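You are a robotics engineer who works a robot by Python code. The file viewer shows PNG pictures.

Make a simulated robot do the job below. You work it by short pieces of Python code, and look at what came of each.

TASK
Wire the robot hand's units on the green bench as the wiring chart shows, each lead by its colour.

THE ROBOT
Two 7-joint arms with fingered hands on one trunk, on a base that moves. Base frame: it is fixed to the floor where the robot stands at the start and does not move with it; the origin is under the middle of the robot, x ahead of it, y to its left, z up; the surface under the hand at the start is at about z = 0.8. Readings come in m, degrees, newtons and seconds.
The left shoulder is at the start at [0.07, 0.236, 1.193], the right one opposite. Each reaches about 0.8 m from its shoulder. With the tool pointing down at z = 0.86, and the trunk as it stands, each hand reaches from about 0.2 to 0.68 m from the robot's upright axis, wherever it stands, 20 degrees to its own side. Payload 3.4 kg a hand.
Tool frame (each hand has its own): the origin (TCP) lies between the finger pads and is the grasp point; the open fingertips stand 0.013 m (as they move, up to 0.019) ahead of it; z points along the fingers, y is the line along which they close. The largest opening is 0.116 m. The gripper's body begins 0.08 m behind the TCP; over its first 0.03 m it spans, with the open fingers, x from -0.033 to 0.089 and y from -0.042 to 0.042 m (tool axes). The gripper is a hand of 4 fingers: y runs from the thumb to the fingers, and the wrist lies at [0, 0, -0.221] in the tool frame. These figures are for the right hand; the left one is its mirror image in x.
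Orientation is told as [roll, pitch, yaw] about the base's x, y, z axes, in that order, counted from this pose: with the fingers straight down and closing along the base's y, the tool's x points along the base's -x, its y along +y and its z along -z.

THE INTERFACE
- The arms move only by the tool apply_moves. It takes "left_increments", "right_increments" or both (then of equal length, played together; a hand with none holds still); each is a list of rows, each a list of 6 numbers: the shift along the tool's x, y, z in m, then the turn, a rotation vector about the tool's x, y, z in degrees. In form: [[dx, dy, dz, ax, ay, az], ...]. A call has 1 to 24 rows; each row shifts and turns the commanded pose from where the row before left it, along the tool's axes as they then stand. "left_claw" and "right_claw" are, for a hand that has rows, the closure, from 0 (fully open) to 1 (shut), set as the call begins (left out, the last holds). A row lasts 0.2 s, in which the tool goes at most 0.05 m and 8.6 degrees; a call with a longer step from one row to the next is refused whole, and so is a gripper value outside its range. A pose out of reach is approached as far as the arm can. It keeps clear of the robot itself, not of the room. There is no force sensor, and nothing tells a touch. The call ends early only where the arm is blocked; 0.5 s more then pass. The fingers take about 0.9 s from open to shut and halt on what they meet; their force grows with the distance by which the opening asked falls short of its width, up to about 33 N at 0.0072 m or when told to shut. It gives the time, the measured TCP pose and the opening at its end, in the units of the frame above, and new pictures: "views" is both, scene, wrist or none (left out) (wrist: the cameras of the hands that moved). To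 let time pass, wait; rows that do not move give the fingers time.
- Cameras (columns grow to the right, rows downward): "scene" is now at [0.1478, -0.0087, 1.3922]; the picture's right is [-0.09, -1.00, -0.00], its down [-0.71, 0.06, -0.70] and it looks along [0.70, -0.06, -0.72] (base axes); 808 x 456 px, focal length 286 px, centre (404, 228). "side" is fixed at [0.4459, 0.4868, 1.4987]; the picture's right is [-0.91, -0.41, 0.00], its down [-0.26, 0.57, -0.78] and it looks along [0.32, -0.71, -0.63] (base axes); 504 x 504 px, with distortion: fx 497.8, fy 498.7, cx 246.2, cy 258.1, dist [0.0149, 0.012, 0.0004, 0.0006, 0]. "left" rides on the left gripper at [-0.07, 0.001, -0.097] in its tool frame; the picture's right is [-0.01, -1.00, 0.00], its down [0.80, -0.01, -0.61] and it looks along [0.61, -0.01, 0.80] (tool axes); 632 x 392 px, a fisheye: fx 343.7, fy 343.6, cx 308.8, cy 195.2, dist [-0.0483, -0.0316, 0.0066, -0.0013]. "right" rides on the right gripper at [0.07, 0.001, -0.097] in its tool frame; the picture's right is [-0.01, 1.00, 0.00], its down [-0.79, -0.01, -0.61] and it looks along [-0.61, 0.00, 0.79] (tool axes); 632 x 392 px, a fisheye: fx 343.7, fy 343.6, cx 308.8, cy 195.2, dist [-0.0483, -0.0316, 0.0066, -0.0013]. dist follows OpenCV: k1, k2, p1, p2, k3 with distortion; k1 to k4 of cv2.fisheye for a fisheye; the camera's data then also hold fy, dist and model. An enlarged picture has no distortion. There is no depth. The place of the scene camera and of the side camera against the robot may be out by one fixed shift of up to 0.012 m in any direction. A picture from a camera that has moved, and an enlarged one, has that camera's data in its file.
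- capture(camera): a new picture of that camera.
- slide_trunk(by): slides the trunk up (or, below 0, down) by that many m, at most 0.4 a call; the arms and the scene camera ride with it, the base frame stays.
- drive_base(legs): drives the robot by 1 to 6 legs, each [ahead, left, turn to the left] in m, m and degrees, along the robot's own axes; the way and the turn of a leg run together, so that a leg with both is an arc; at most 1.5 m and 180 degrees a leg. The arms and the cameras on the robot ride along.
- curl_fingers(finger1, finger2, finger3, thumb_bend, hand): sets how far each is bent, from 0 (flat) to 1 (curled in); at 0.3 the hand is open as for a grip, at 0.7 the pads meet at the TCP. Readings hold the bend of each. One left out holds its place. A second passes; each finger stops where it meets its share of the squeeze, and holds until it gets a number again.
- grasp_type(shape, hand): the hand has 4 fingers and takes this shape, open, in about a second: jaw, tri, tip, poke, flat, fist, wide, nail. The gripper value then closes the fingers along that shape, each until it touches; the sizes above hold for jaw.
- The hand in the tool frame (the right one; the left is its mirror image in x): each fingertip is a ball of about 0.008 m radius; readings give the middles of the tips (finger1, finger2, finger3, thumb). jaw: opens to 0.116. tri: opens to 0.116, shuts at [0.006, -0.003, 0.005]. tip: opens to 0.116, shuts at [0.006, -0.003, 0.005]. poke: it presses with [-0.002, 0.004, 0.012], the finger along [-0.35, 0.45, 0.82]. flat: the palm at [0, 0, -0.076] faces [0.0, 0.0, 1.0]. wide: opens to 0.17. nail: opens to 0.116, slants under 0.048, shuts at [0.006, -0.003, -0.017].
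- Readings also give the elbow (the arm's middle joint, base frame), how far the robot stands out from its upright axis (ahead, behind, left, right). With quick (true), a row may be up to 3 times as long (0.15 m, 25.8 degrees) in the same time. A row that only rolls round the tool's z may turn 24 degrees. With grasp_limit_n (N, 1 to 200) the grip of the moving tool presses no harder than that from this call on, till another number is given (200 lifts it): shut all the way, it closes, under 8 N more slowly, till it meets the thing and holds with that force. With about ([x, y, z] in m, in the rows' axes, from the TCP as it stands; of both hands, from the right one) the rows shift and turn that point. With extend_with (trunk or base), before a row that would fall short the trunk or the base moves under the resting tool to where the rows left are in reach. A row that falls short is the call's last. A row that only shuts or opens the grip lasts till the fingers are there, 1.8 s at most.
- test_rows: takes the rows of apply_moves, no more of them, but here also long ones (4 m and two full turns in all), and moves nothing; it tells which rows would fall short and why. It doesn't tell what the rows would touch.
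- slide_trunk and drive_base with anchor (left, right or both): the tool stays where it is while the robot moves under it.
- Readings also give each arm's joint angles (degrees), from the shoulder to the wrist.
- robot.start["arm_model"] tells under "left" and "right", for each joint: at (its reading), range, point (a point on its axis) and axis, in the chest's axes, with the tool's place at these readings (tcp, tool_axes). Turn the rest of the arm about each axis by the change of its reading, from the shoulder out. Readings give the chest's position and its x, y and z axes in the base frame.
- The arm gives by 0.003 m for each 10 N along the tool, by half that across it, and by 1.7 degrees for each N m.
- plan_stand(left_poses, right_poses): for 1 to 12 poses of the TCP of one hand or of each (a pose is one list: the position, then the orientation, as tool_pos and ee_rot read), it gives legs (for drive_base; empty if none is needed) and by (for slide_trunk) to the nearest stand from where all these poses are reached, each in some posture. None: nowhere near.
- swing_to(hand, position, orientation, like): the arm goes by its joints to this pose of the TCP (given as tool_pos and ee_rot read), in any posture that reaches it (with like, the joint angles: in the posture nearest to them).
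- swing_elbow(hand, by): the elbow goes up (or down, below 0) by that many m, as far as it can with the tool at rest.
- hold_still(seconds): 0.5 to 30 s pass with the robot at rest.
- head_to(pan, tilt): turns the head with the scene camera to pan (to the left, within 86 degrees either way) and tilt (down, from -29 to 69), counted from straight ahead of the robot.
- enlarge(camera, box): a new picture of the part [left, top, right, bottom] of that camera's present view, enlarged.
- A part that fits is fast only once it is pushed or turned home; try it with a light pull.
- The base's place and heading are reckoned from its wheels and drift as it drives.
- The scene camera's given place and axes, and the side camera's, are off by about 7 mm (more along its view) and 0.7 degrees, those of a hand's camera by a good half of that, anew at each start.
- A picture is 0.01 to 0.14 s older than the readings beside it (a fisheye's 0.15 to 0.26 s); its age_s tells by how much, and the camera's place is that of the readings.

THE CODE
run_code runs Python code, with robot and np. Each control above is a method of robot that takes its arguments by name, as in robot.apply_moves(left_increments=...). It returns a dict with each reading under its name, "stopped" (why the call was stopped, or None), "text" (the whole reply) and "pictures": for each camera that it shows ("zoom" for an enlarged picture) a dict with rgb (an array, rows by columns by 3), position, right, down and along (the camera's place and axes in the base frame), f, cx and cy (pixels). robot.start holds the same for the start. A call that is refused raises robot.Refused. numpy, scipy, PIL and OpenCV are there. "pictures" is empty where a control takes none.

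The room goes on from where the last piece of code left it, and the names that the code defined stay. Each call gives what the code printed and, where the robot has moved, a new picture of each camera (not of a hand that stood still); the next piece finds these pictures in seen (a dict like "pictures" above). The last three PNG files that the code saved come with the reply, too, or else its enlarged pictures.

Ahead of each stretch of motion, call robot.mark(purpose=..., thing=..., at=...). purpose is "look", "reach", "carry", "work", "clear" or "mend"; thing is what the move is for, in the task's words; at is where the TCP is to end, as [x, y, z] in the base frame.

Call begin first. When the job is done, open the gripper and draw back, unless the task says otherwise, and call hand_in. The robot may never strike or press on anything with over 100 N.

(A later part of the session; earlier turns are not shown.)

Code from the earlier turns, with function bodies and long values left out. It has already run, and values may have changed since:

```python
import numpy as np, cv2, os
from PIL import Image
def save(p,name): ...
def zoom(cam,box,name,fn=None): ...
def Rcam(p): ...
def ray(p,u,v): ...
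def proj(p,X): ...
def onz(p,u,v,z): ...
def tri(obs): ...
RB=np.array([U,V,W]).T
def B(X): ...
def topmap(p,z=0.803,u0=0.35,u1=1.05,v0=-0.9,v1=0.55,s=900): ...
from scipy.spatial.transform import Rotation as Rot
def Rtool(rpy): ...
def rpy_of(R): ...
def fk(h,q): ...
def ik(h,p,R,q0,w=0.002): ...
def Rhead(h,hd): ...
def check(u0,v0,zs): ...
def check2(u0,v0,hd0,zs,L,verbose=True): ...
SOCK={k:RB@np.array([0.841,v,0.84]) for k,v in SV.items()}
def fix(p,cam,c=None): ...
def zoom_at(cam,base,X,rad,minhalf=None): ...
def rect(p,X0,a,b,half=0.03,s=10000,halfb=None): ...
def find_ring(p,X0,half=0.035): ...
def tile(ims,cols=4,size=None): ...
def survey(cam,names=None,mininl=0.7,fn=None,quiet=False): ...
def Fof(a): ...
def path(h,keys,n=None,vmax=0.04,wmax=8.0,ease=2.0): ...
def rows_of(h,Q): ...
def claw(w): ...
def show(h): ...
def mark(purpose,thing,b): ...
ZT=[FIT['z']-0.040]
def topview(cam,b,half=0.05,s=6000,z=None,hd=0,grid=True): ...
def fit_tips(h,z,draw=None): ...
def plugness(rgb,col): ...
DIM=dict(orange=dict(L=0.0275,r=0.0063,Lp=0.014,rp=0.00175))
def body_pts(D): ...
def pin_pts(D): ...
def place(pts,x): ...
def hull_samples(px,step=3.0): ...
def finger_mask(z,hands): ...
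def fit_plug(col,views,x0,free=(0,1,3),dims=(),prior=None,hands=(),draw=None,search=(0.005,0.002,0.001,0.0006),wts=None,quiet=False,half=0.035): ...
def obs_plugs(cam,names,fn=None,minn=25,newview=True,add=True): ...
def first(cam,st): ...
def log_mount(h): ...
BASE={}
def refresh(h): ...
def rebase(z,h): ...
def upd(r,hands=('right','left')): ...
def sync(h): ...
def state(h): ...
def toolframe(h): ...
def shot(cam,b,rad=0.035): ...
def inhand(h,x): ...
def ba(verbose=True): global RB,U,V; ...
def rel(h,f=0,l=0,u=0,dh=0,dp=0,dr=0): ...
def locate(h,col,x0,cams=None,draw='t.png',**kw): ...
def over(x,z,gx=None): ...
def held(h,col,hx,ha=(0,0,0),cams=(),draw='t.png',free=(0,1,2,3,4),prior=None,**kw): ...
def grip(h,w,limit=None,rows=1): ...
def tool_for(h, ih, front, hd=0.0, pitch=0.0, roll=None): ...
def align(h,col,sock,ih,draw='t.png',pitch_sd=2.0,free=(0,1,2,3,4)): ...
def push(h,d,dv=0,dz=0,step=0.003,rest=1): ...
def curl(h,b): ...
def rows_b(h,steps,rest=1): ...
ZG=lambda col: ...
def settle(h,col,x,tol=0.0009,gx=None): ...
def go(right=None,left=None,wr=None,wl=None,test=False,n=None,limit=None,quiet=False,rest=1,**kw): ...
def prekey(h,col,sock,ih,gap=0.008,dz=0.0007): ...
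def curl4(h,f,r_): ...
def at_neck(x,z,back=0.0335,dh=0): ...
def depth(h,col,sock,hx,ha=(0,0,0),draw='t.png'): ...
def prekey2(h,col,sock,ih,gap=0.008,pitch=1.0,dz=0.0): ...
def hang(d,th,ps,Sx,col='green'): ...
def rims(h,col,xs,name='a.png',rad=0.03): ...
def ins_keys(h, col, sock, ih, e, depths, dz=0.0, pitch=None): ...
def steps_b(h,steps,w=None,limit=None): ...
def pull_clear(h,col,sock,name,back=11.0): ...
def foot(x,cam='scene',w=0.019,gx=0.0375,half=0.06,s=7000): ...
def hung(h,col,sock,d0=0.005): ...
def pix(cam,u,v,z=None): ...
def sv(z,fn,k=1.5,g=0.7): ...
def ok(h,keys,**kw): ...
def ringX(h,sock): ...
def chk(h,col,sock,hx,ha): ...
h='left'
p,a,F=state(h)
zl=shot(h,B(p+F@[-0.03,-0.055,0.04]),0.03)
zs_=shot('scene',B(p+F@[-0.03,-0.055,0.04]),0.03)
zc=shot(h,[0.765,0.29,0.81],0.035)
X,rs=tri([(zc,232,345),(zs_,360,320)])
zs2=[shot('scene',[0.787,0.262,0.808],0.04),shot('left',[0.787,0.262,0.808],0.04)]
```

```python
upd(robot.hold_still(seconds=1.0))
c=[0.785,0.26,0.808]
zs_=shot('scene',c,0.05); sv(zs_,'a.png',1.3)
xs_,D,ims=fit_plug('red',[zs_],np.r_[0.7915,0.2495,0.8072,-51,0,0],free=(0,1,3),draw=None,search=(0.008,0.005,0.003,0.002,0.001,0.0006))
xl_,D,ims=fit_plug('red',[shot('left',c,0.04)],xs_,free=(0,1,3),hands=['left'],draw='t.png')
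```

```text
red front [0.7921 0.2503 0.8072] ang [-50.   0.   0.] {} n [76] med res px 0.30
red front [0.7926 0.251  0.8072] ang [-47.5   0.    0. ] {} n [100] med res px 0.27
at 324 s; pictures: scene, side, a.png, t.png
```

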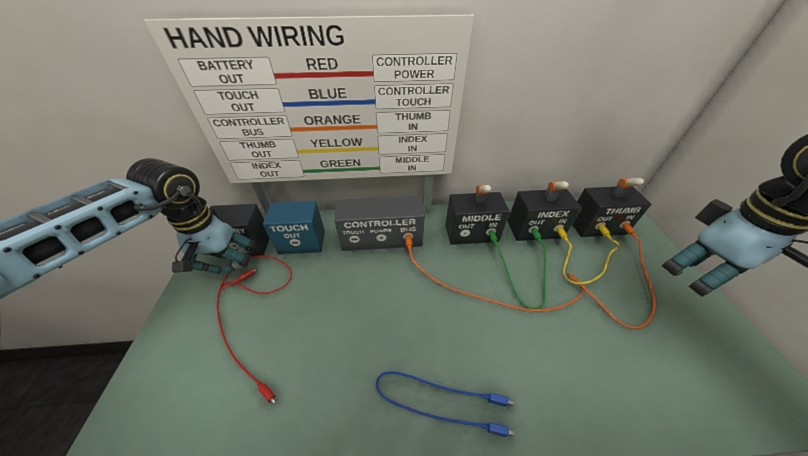

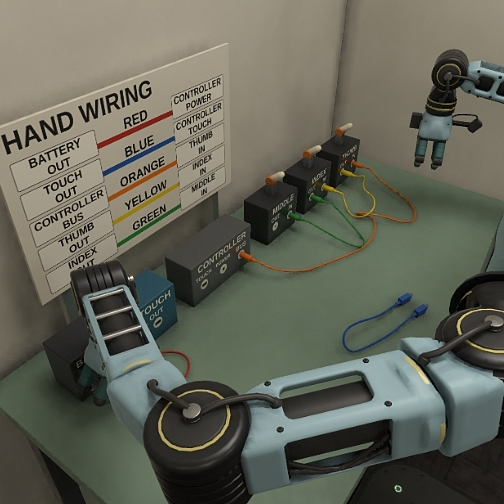

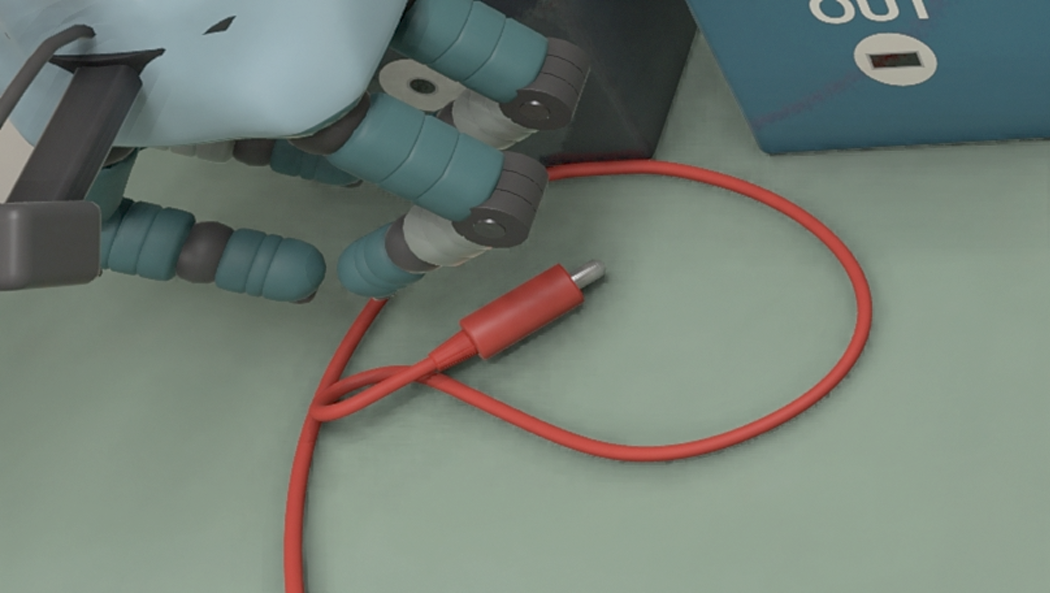

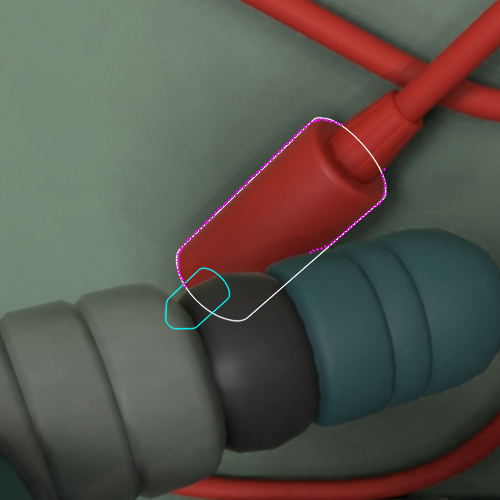

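```python
def key_at_ball(G,hd,pitch,zball):
    F=Fof([hd,pitch,0]); o=B(F@np.array([0.019,0,0.0173])); return [G[0]-o[0],G[1]-o[1],zball-o[2],hd,pitch,0]
r1=np.r_[0.7924,0.2507,0.8072,-48.8,0,0]
G=B(RB@r1[:3]-Fof([r1[3],0,0])[:,0]*0.0195)
kh=key_at_ball(G,-41,6,0.8305); print(G,kh)
keys=[[0.772,0.286,0.826,-14,1,0],[kh[0],kh[1]+0.001,0.822,-37,5,0],kh]
if ok('left',keys):
    mark('mend','red plug on the bench',[kh[0],kh[1],0.794])
    go(left=keys,wl=0.019,vmax=0.015,wmax=7,rest=2)
    p,a,F=state('left'); zs2=[shot('left',[0.785,0.26,0.808],0.04)]
    r1,D,ims=fit_plug('red',zs2,r1,free=(0,1,3,4),prior={4:2.0},hands=['left'],draw='t.png'); print(inhand('left',r1))
    sv(shot('scene',[0.80,0.29,0.83],0.06),'a.png',1.3)
```

```text
[0.7796 0.2654 0.8072] [np.float64(0.7639298533417772), np.float64(0.27895530640274285), np.float64(0.8152808120122143), -41, 6, 0]
left B [0.7641 0.2792 0.8161] ang [-40.78   6.13  -0.01] w 0.0195 q [78.7, 53.0, -88.9, 84.8, -97.1, 87.3, 81.4] elbow [0.51 0.4  1.09] chest z 1.1227
   tips [[-19.0, 18.4, -17.1], [19.4, 18.1, -16.7], [18.7, -17.0, -17.5], [-18.1, -17.0, -17.3]]
red front [0.7907 0.2522 0.8072] ang [-47.1   6.5   0. ] {} n [151] med res px 0.48
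(array([ 0.0385, -0.003 , -0.0048]), array([-6.3083,  0.3832,  0.6916]))
at 326 s; pictures: scene, left, side, t.png, a.png
```

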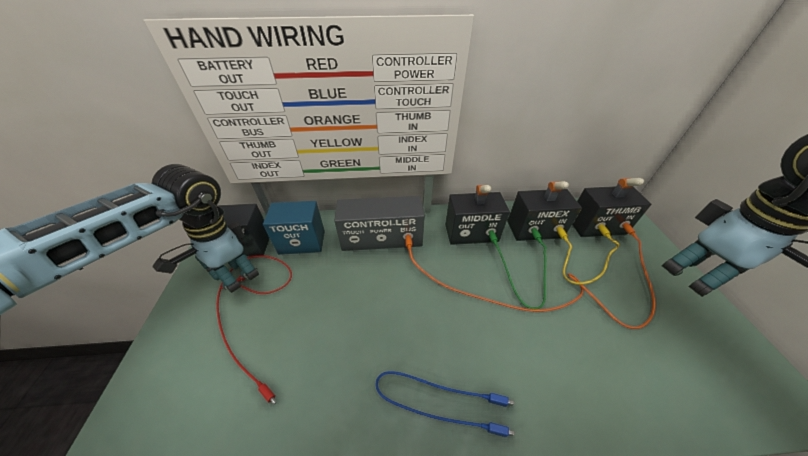

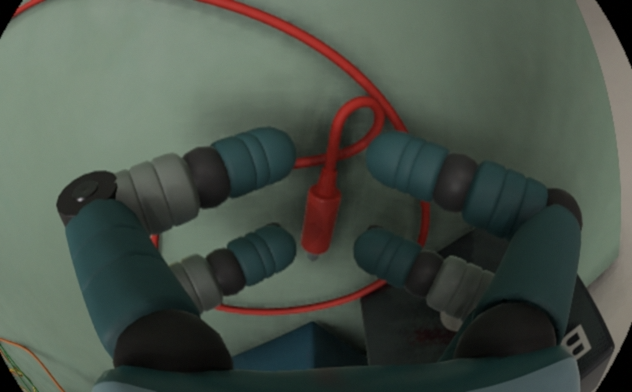

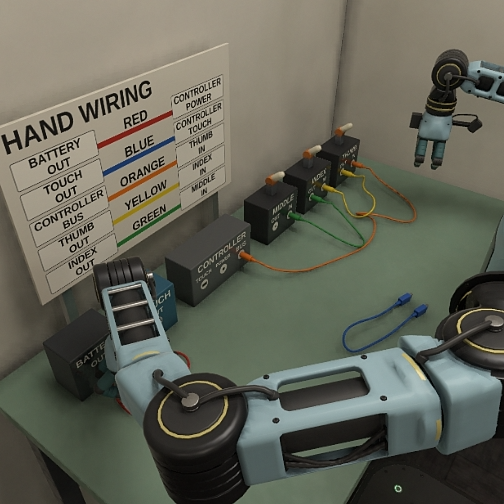

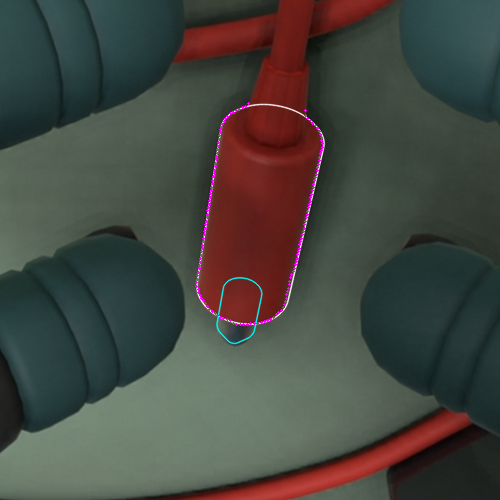

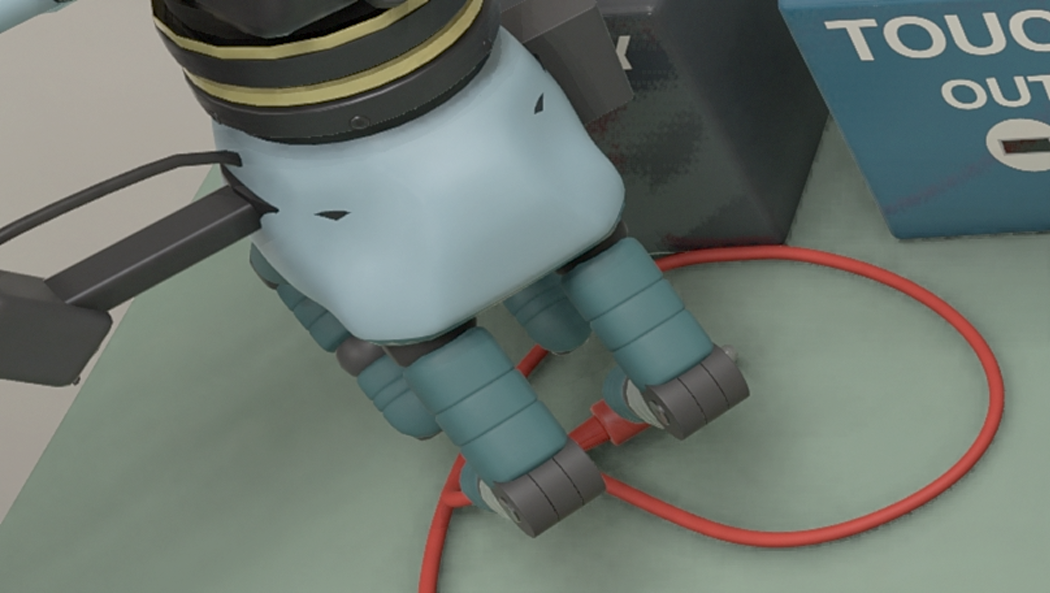

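```python
zs2=[shot('left',[0.785,0.26,0.808],0.03)]
r1b,D,ims=fit_plug('red',zs2,np.r_[0.7924,0.2507,0.8072,-48,2,0],free=(0,1,2,3,4),hands=['left'],draw='t.png'); print(inhand('left',r1b))
z=rims('left','red',[r1b])
```

```text
red front [0.7915 0.2516 0.8061] ang [-47.4   5.2   0. ] {} n [181] med res px 0.21
(array([ 0.0396, -0.003 , -0.0058]), array([-6.5555, -0.917 ,  0.7164]))
at 326 s; pictures: t.png, a.png
```

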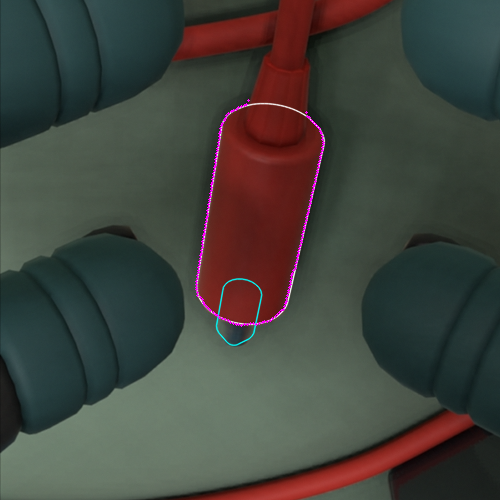

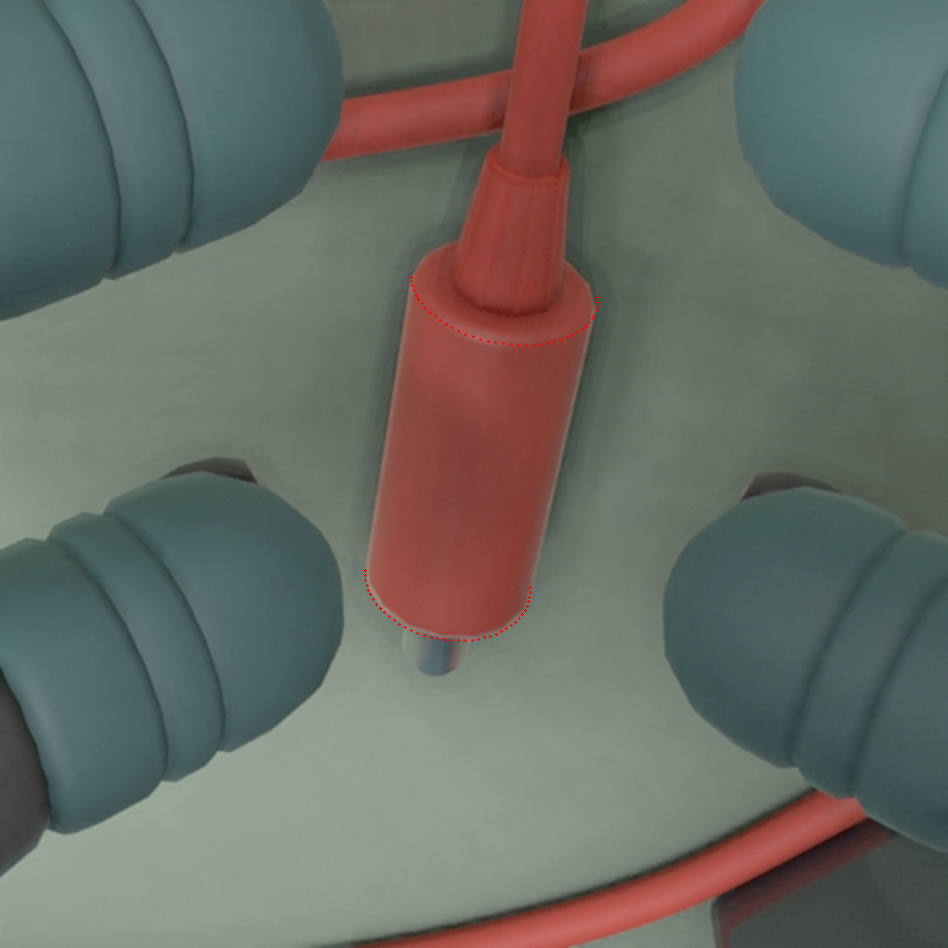

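```python
G=B(RB@r1b[:3]-Fof(r1b[3:6])[:,0]*0.019); kh=key_at_ball(G,-44,6,0.8074); print(G,kh)
go(left=[kh],vmax=0.008,ease=1,rest=1)
grip('left',0.0055,limit=200,rows=4)
x,ih,zs=held('left','red',np.array([0.038,0,0.017]),(-2,0,0),prior={4:3.0})
```

```text
[0.7786 0.2655 0.8078] [np.float64(0.763748846720367), np.float64(0.27989419108213104), np.float64(0.7921808120122142), -44, 6, 0]
left B [0.7634 0.2795 0.7934] ang [-43.86   5.78   0.34] w 0.0195 q [76.5, 52.5, -89.8, 83.9, -98.7, 84.1, 78.4] elbow [0.51 0.4  1.08] chest z 1.1227
   tips [[-19.0, 18.4, -17.1], [19.1, 17.1, -17.9], [18.7, -17.0, -17.5], [-18.1, -17.0, -17.3]]
left B [0.7634 0.2796 0.7935] ang [-43.9    5.61   0.41] w 0.004 q [76.4, 52.6, -89.8, 84.0, -98.7, 84.0, 78.3] elbow [0.51 0.4  1.08] chest z 1.1227
   tips [[-19.5, 8.4, -17.1], [19.1, 12.2, -17.3], [19.3, -12.1, -15.9], [-19.2, -8.1, -17.9]]
red front [0.7916 0.2507 0.8061] ang [-46.   -0.7   0.2] {} n [83] med res px 0.50
in hand mm [38.94 -1.16 16.47] ang [-2.11 -6.33  0.01] clock 329.6
at 330 s; pictures: scene, left, side, t.png
```

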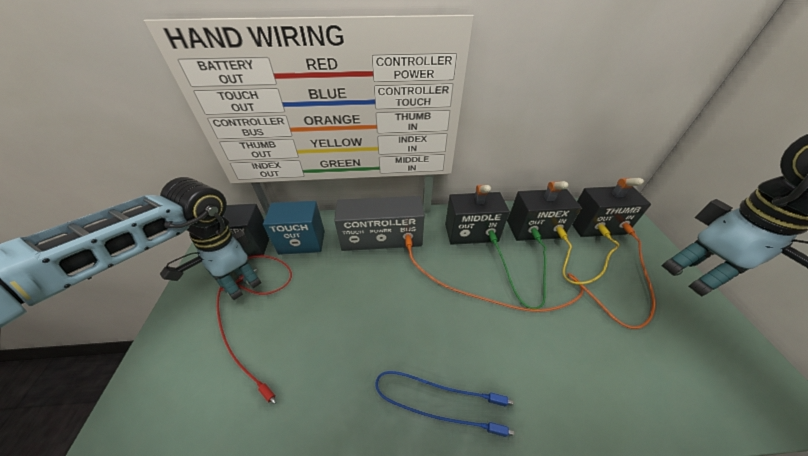

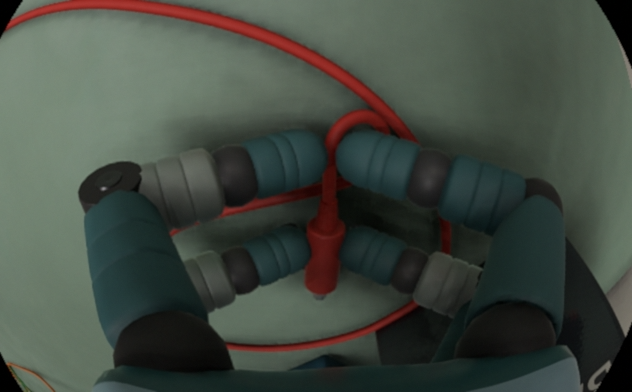

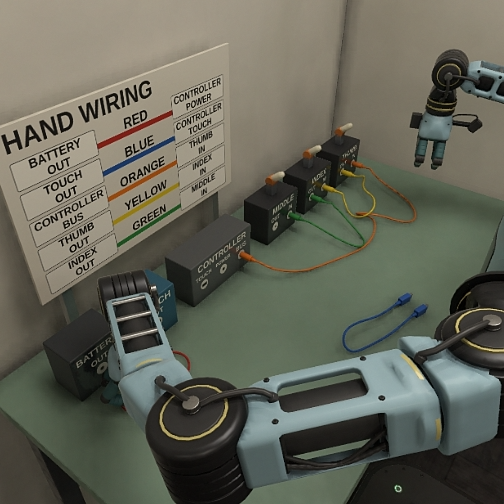

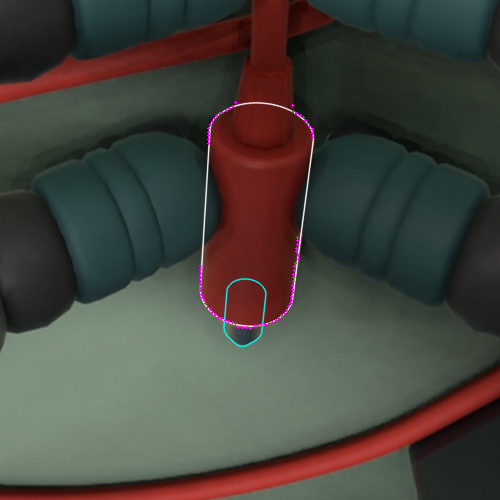

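```python
ih0=(np.array([0.0385,-0.001,0.0152]),np.array([-1.5,-5.0,0.]))
kp=prekey2('left','red','cpow',ih0,gap=0.009,pitch=0.5); print(np.round(kp,4))
p,a,F=state('left'); b=B(p)
keys=[[b[0]-0.001,b[1],b[2]+0.012,a[0],5.8,0],[b[0]-0.015,b[1]-0.012,0.822,a[0],5.8,0],[0.725,0.19,0.829,-42,5.5,0],[0.715,0.11,0.829,-36,5.5,0]]
rest_=[[0.735,0.01,0.831,-14,5.5,0],kp]
if ok('left',keys+rest_):
    mark('carry','red plug to CONTROLLER POWER',kp)
    go(left=keys,vmax=0.012,wmax=6,ease=2,rest=1)
    x,ih,zs=held('left','red',ih0[0],ih0[1],prior={4:4.0})
```

```text
[ 0.7801 -0.0271  0.829   1.5069  5.4981  0.1444]
left B [0.7146 0.1097 0.8276] ang [-36.51   6.12  -0.09] w 0.0057 q [79.7, 38.1, -89.9, 97.7, -96.4, 90.3, 113.4] elbow [0.56 0.34 1.08] chest z 1.1225
   tips [[-19.1, 11.2, -16.7], [19.1, 11.1, -16.4], [19.3, -12.1, -15.9], [-19.6, -10.9, -16.9]]
red front [0.7474 0.0846 0.8378] ang [-37.8   1.3  -0.3] {} n [76] med res px 0.26
in hand mm [39.96 -0.65 14.56] ang [-1.28 -4.8  -0.02] clock 334.5
at 335 s; pictures: scene, left, side, t.png
```

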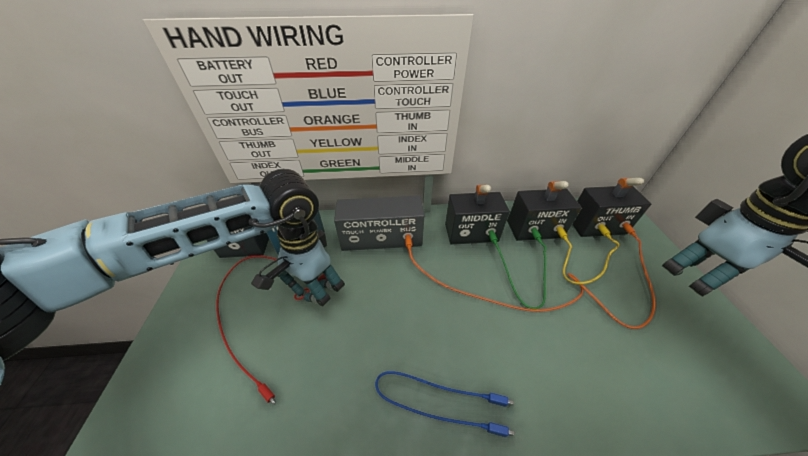

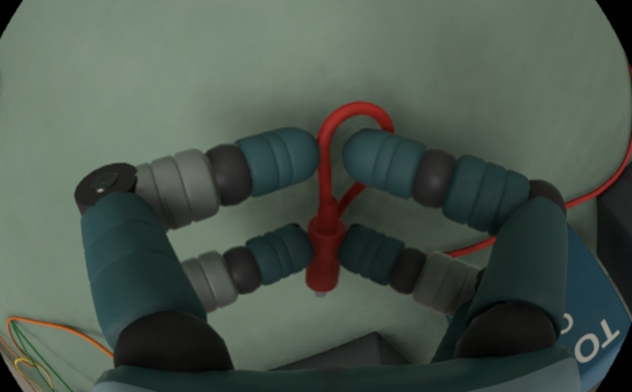

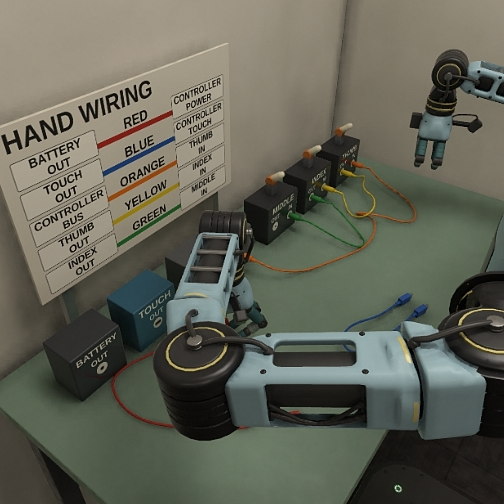

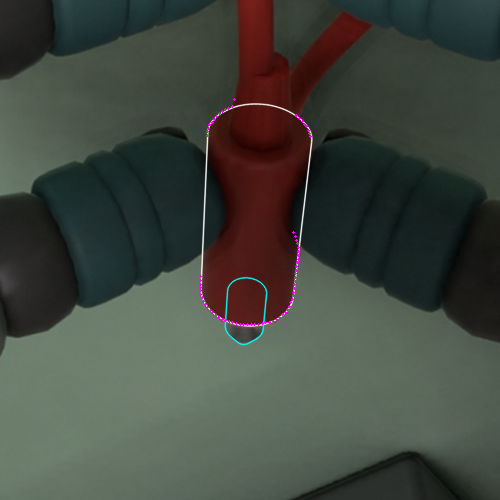

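```python
ihr=(np.array([0.0395,-0.0007,0.0148]),np.array([-1.3,-4.8,0.]))
kp=prekey2('left','red','cpow',ihr,gap=0.007,pitch=0.5)
mark('carry','red plug to CONTROLLER POWER',kp)
go(left=[[0.732,0.012,0.831,-14,5.5,0],kp],vmax=0.012,wmax=6,ease=2,rest=2)
e,x,ih=align('left','red','cpow',ihr,pitch_sd=3.0)
z=rims('left','red',[x])
```

```text
left B [ 0.7822 -0.0271  0.8297] ang [1.48 5.33 0.19] w 0.0054 q [79.7, 6.6, -86.8, 60.3, -95.7, 89.7, 144.9] elbow [0.6  0.2  1.08] chest z 1.1221
   tips [[-19.1, 11.2, -16.7], [19.1, 11.1, -16.4], [18.7, -10.9, -16.8], [-19.6, -10.9, -16.9]]
red front [ 0.821  -0.0269  0.8419] ang [0.5 3.2 0.1] {} n [71] med res px 0.25
in hand mm [37.47 -0.7  15.8 ] ang [-1.02 -2.16 -0.03] clock 338.5
ring r 10.964 inl 0.84; seen-map mm plane [ 0.    0.66 -0.08] size [ 0.57  0.71 -0.56]
tip - socket mm: by plane [-7.89 -0.39  1.01] by size [-8.47 -0.44  1.49] plug heading 0.5 pitch 3.2 roll 0.1
at 338 s; pictures: scene, left, side, t.png, a.png
```

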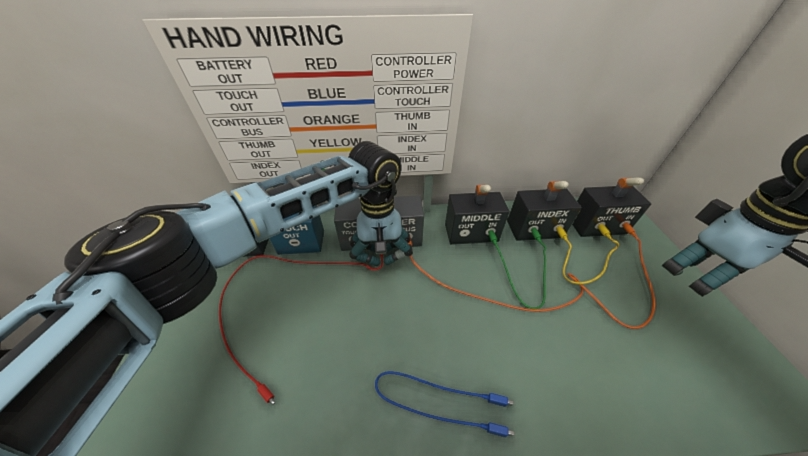

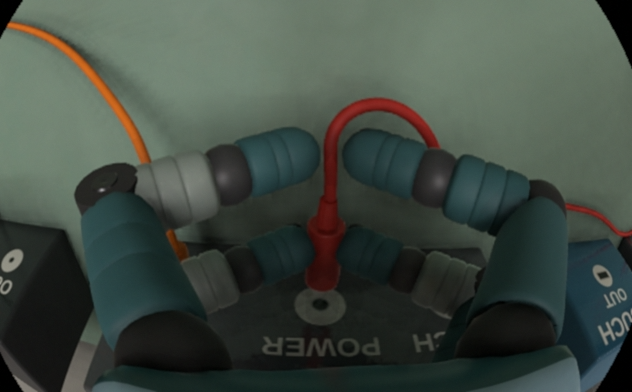

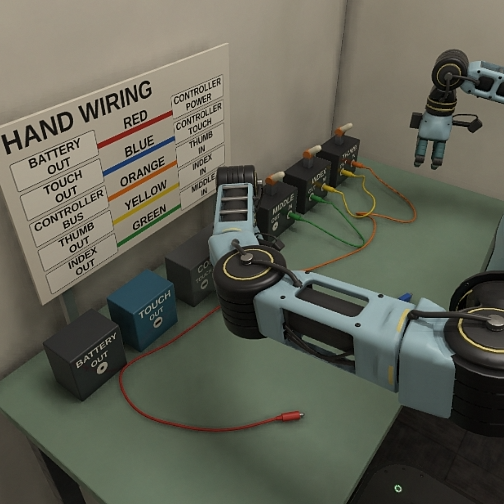

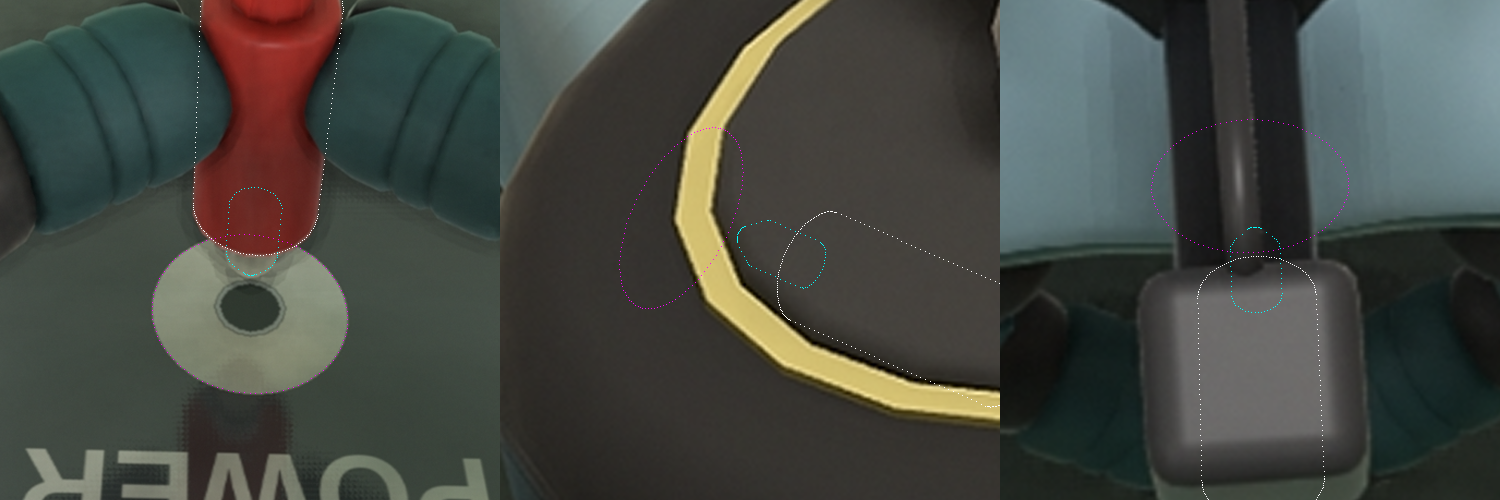

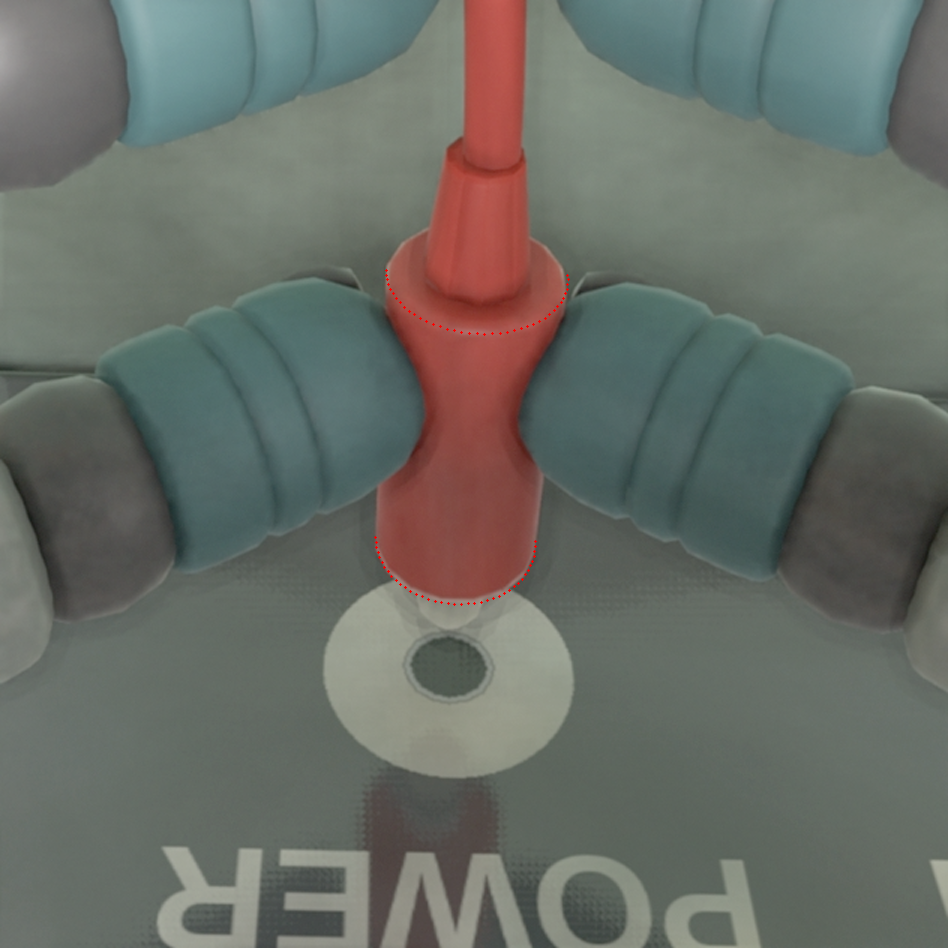

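```python
ihr=(np.array([0.0387,-0.0007,0.01515]),np.array([-1.1,-3.5,0.]))
ks=ins_keys('left','red','cpow',ihr,np.array([-0.00705,-0.0004,0.0007]),[-0.0025],pitch=0.8); print(np.round(ks,4))
mark('work','red plug into CONTROLLER POWER',np.array(ks[-1][:3])+[0.006,0,0])
go(left=ks,vmax=0.0025,wmax=1.0,ease=0.5,rest=2)
e,x,ih=align('left','red','cpow',ihr,pitch_sd=1.0,draw=None)
def fixx(h,col,sock,ih,xp):
    # slide the fitted plug along the sight ray to a known in-hand x, and give tip - socket
    p,a,F=state(h); Sx,c=ringX(h,sock); P=p+F@ih[0]; ci=(c-p)@F; t=(xp-ci[0])/(ih[0][0]-ci[0]); Q=c+(P-c)*t
    Fp=F@Rot.from_euler('ZYX',ih[1],degrees=True).as_matrix(); e=B(Q+Fp[:,0]*DIM[col]['Lp']-Sx); print('in hand',((Q-p)@F*1000).round(2),'tip - socket',(e*1000).round(2)); return e
e=fixx('left','red','cpow',ih,0.0387)
sv(shot('left',B(SOCK['cpow']),0.014),'a.png',1.5);
```

```text
[[ 0.787  -0.0264  0.8281  1.1031  4.2992  0.0827]]
left B [ 0.7864 -0.0271  0.8281] ang [1.56 4.29 0.06] w 0.0055 q [79.7, 6.6, -87.0, 60.1, -96.4, 88.8, 144.7] elbow [0.6  0.2  1.08] chest z 1.1221
   tips [[-19.1, 11.2, -16.7], [19.1, 11.1, -16.4], [18.7, -10.9, -16.8], [-19.6, -10.9, -16.9]]
red front [ 0.8249 -0.0267  0.841 ] ang [ 0.6  2.3 -0. ] {} n [72] med res px 0.25
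in hand mm [37.41 -0.66 15.79] ang [-0.91 -1.94 -0.01] clock 339.5
ring r 11.042 inl 0.79; seen-map mm plane [ 0.   -0.08 -0.41] size [-0.22 -0.1  -0.22]
tip - socket mm: by plane [-4.    0.58  0.58] by size [-3.78  0.6   0.4 ] plug heading 0.6 pitch 2.3 roll -0.0
in hand [38.7  -0.58 14.75] tip - socket [-2.64  0.7  -0.67]
at 340 s; pictures: scene, left, side, a.png
```

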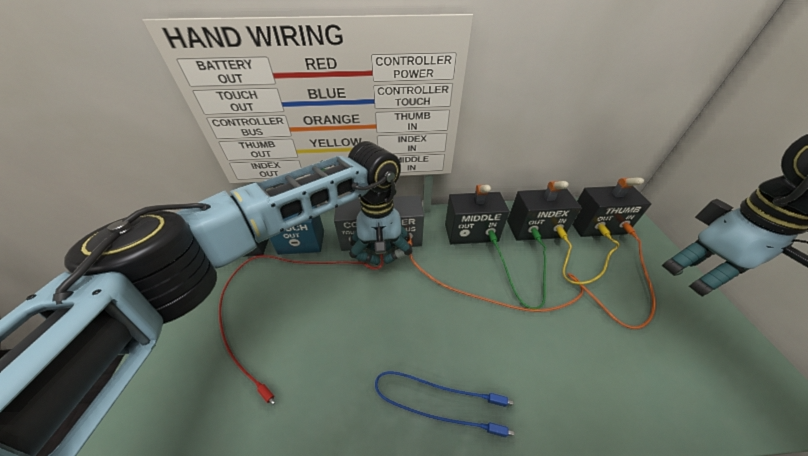

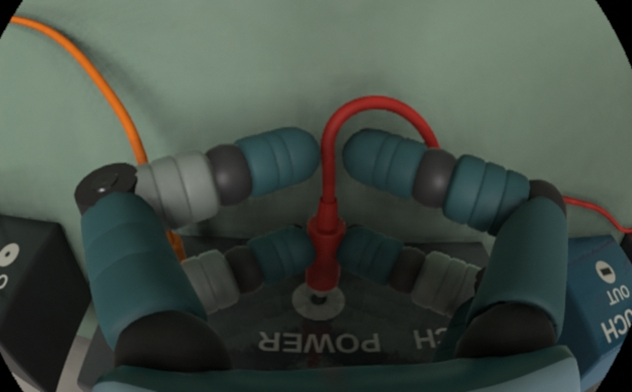

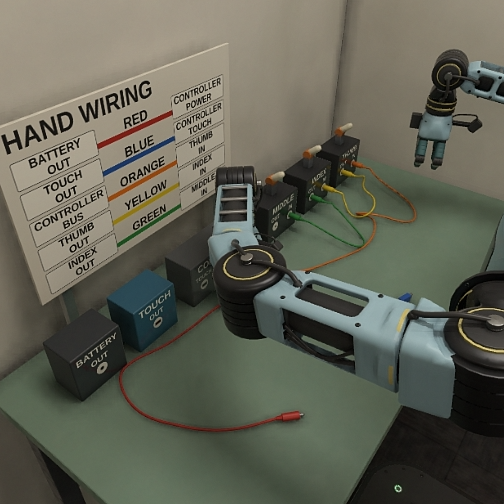

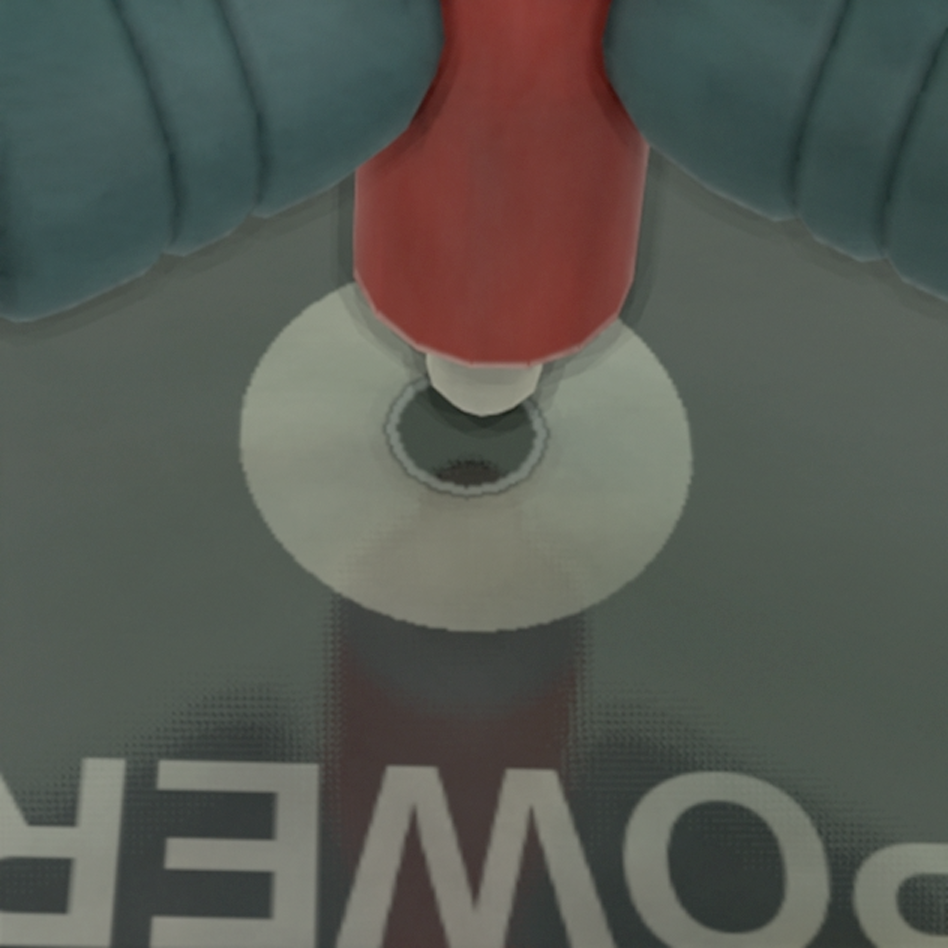

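```python
r=rows_b('left',[[0.4,-0.65,0.25],[1.4,0,0],[1.3,0,0],[1.3,0,0],[1.2,0,0]],rest=2)
x,ih=depth('left','red','cpow',ih[0],ih[1],draw=None)
z=rims('left','red',[x])
```

```text
left B [ 0.7923 -0.0267  0.8292] ang [1.44 4.26 0.01] w 0.0049 q [79.9, 5.6, -86.9, 57.7, -96.3, 88.9, 143.4] elbow [0.6  0.2  1.07] chest z 1.1221
   tips [[-19.1, 11.2, -16.7], [18.2, 10.1, -17.3], [19.3, -10.0, -16.8], [-19.6, -10.9, -16.9]]
   moved mm [5.86 0.4  1.11] asked [ 5.6  -0.65  0.25]
red front [1.1047 0.0026 0.6019] ang [135.6   2.3  -0.1] {} n [17] med res px 0.27
in hand mm [ 329.13   21.35 -203.46] ang [133.98   5.26  -3.13] clock 341.3
ring r 11.01 inl 0.97; front - face (mm): [array([-1.06,  2.2 ,  0.  ]), array([-1.06,  2.2 ,  0.  ])] raw [ 266.36   29.41 -238.7 ]
at 341 s; pictures: scene, left, side, a.png
```

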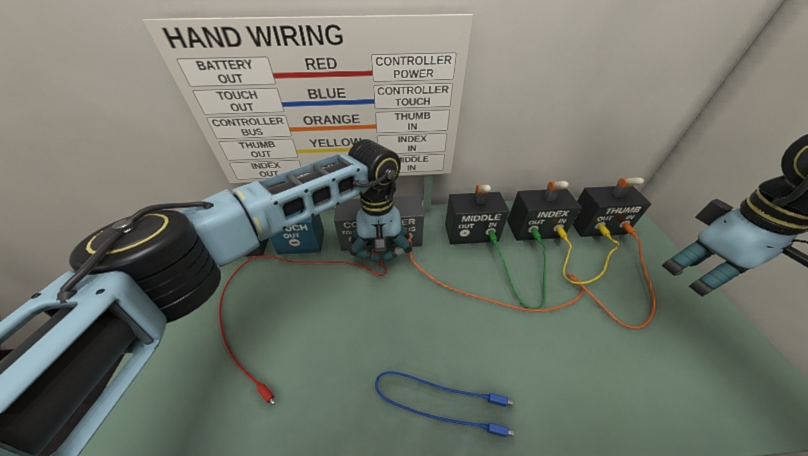

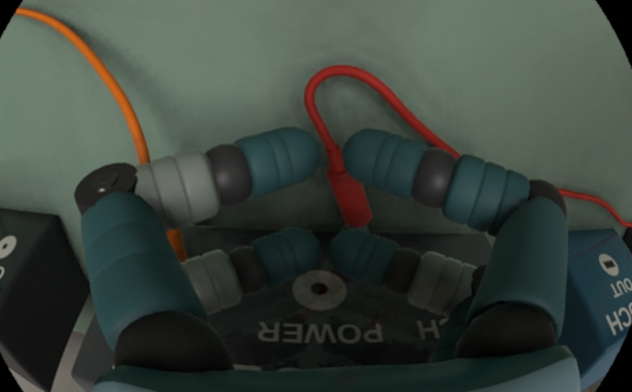

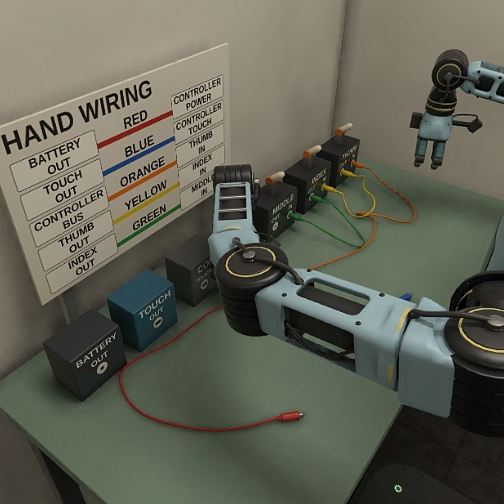

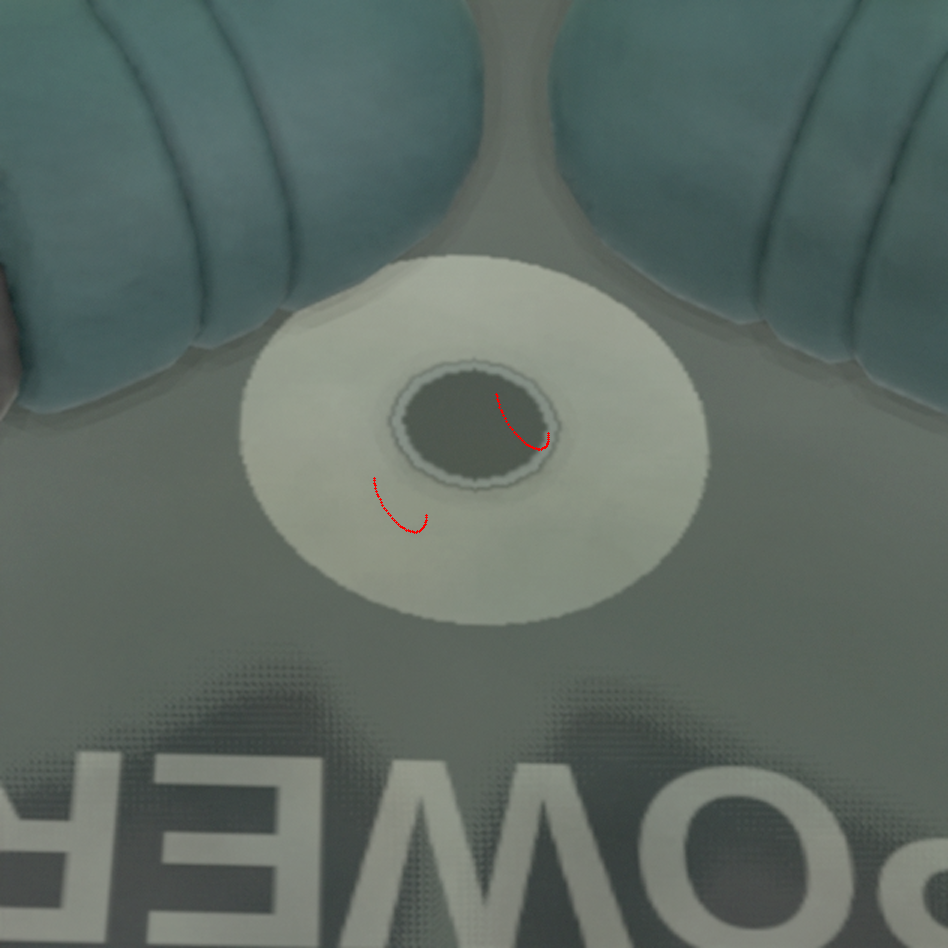

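```python
upd(robot.hold_still(seconds=0.8))
Image.fromarray(np.hstack([topview('left',[0.78,0.0],half=0.07,s=6000,z=ZT[0]+0.004),topview('scene',[0.78,0.0],half=0.07,s=6000,z=ZT[0]+0.004)])).save('a.png')
c=B(onz(fix(rebase(BASE['left'],'left'),'left'),358,222,ZT[0]+0.0065)) if False else None
zl=shot('left',[0.80,-0.015,0.808],0.04); sv(zl,'b.png',1.3);
```

```text
at 342 s; pictures: scene, side, a.png, b.png
```

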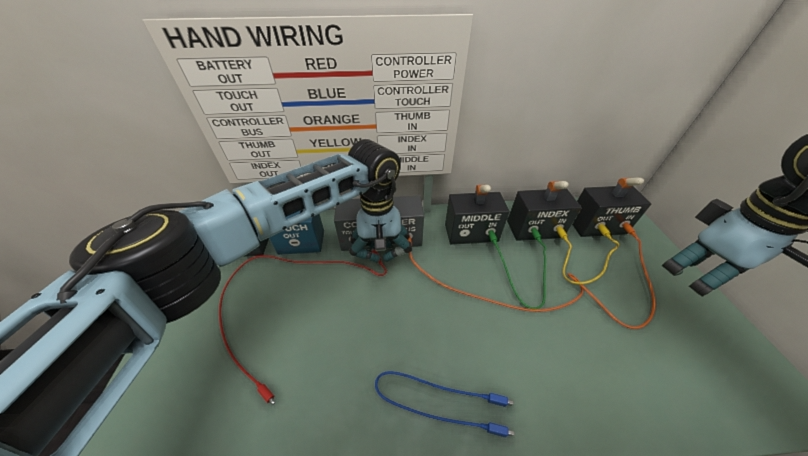

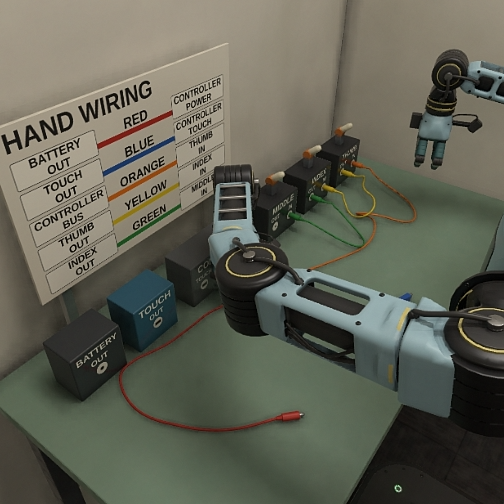

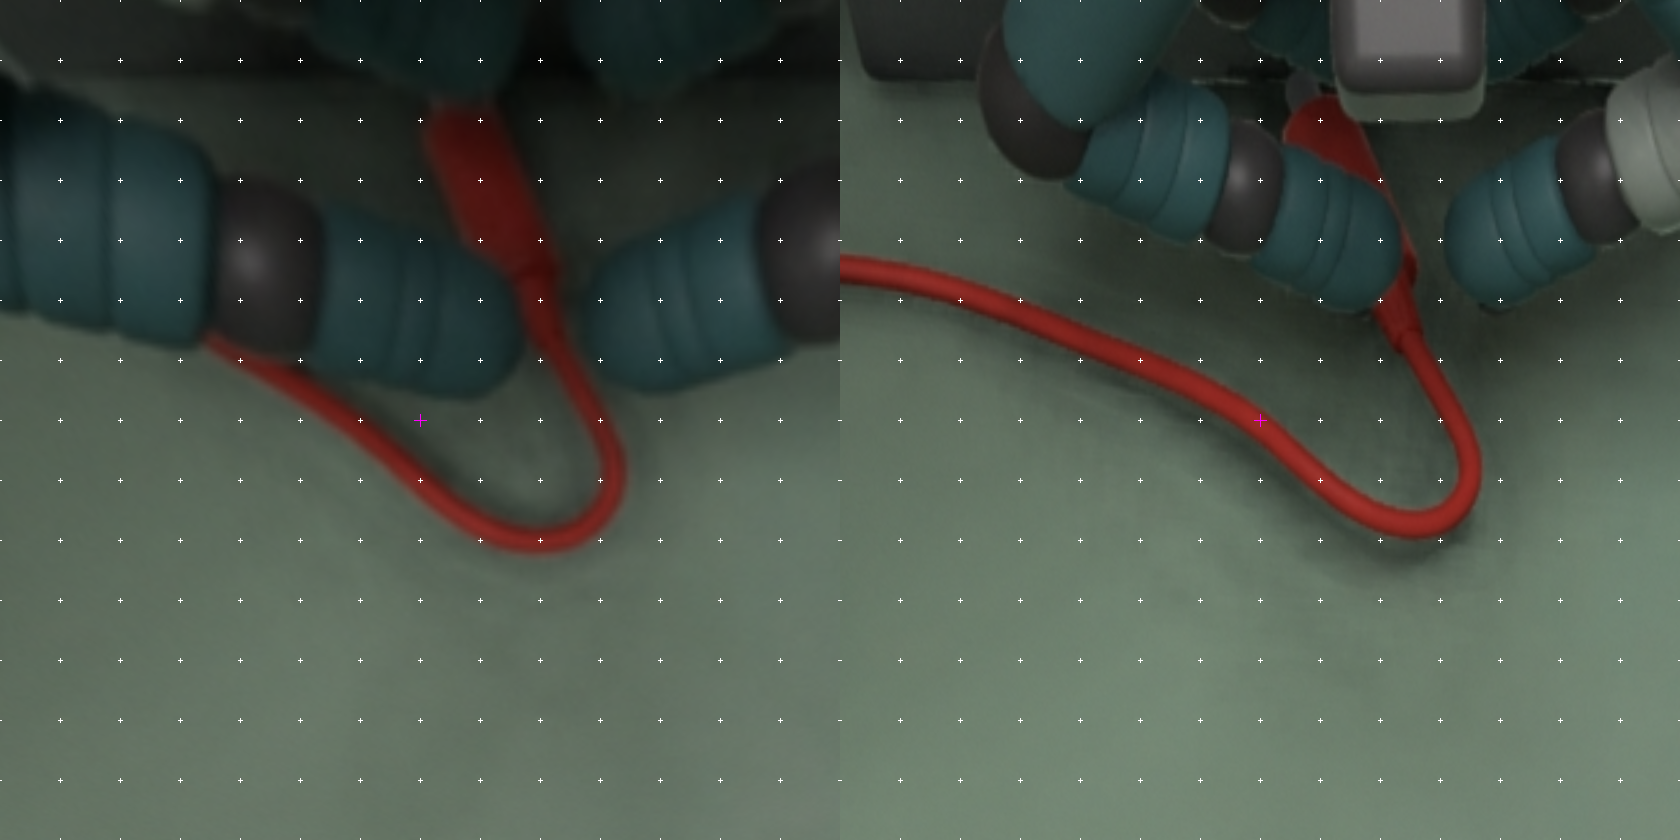

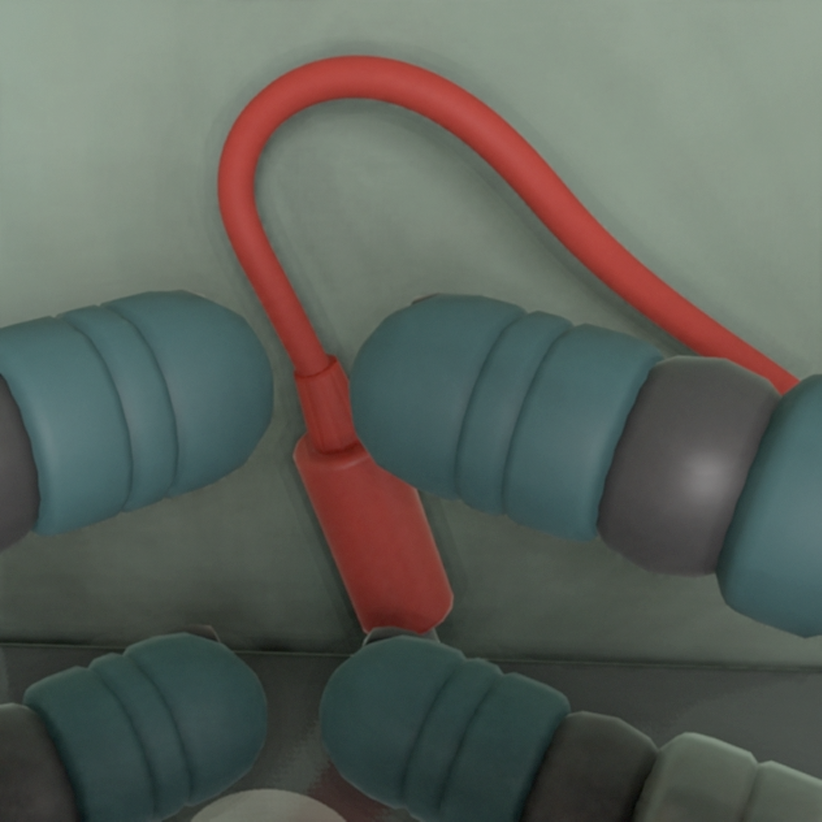

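```python
for c in ['left','scene','side']:
    p=robot.capture(camera=c)['pictures'][c]; sv(p,c+'.png',1.8 if c!='side' else 1.8,0.8)
show('left')
```

```text
left B [ 0.7923 -0.0267  0.8291] ang [1.44 4.26 0.01] w 0.005 q [79.9, 5.6, -86.9, 57.7, -96.3, 88.9, 143.4] elbow [0.6  0.2  1.07] chest z 1.1221
   tips [[-19.1, 11.2, -16.7], [18.2, 10.1, -17.3], [19.0, -11.0, -17.0], [-19.6, -10.9, -16.9]]
at 342 s; pictures: left.png, scene.png, side.png
```

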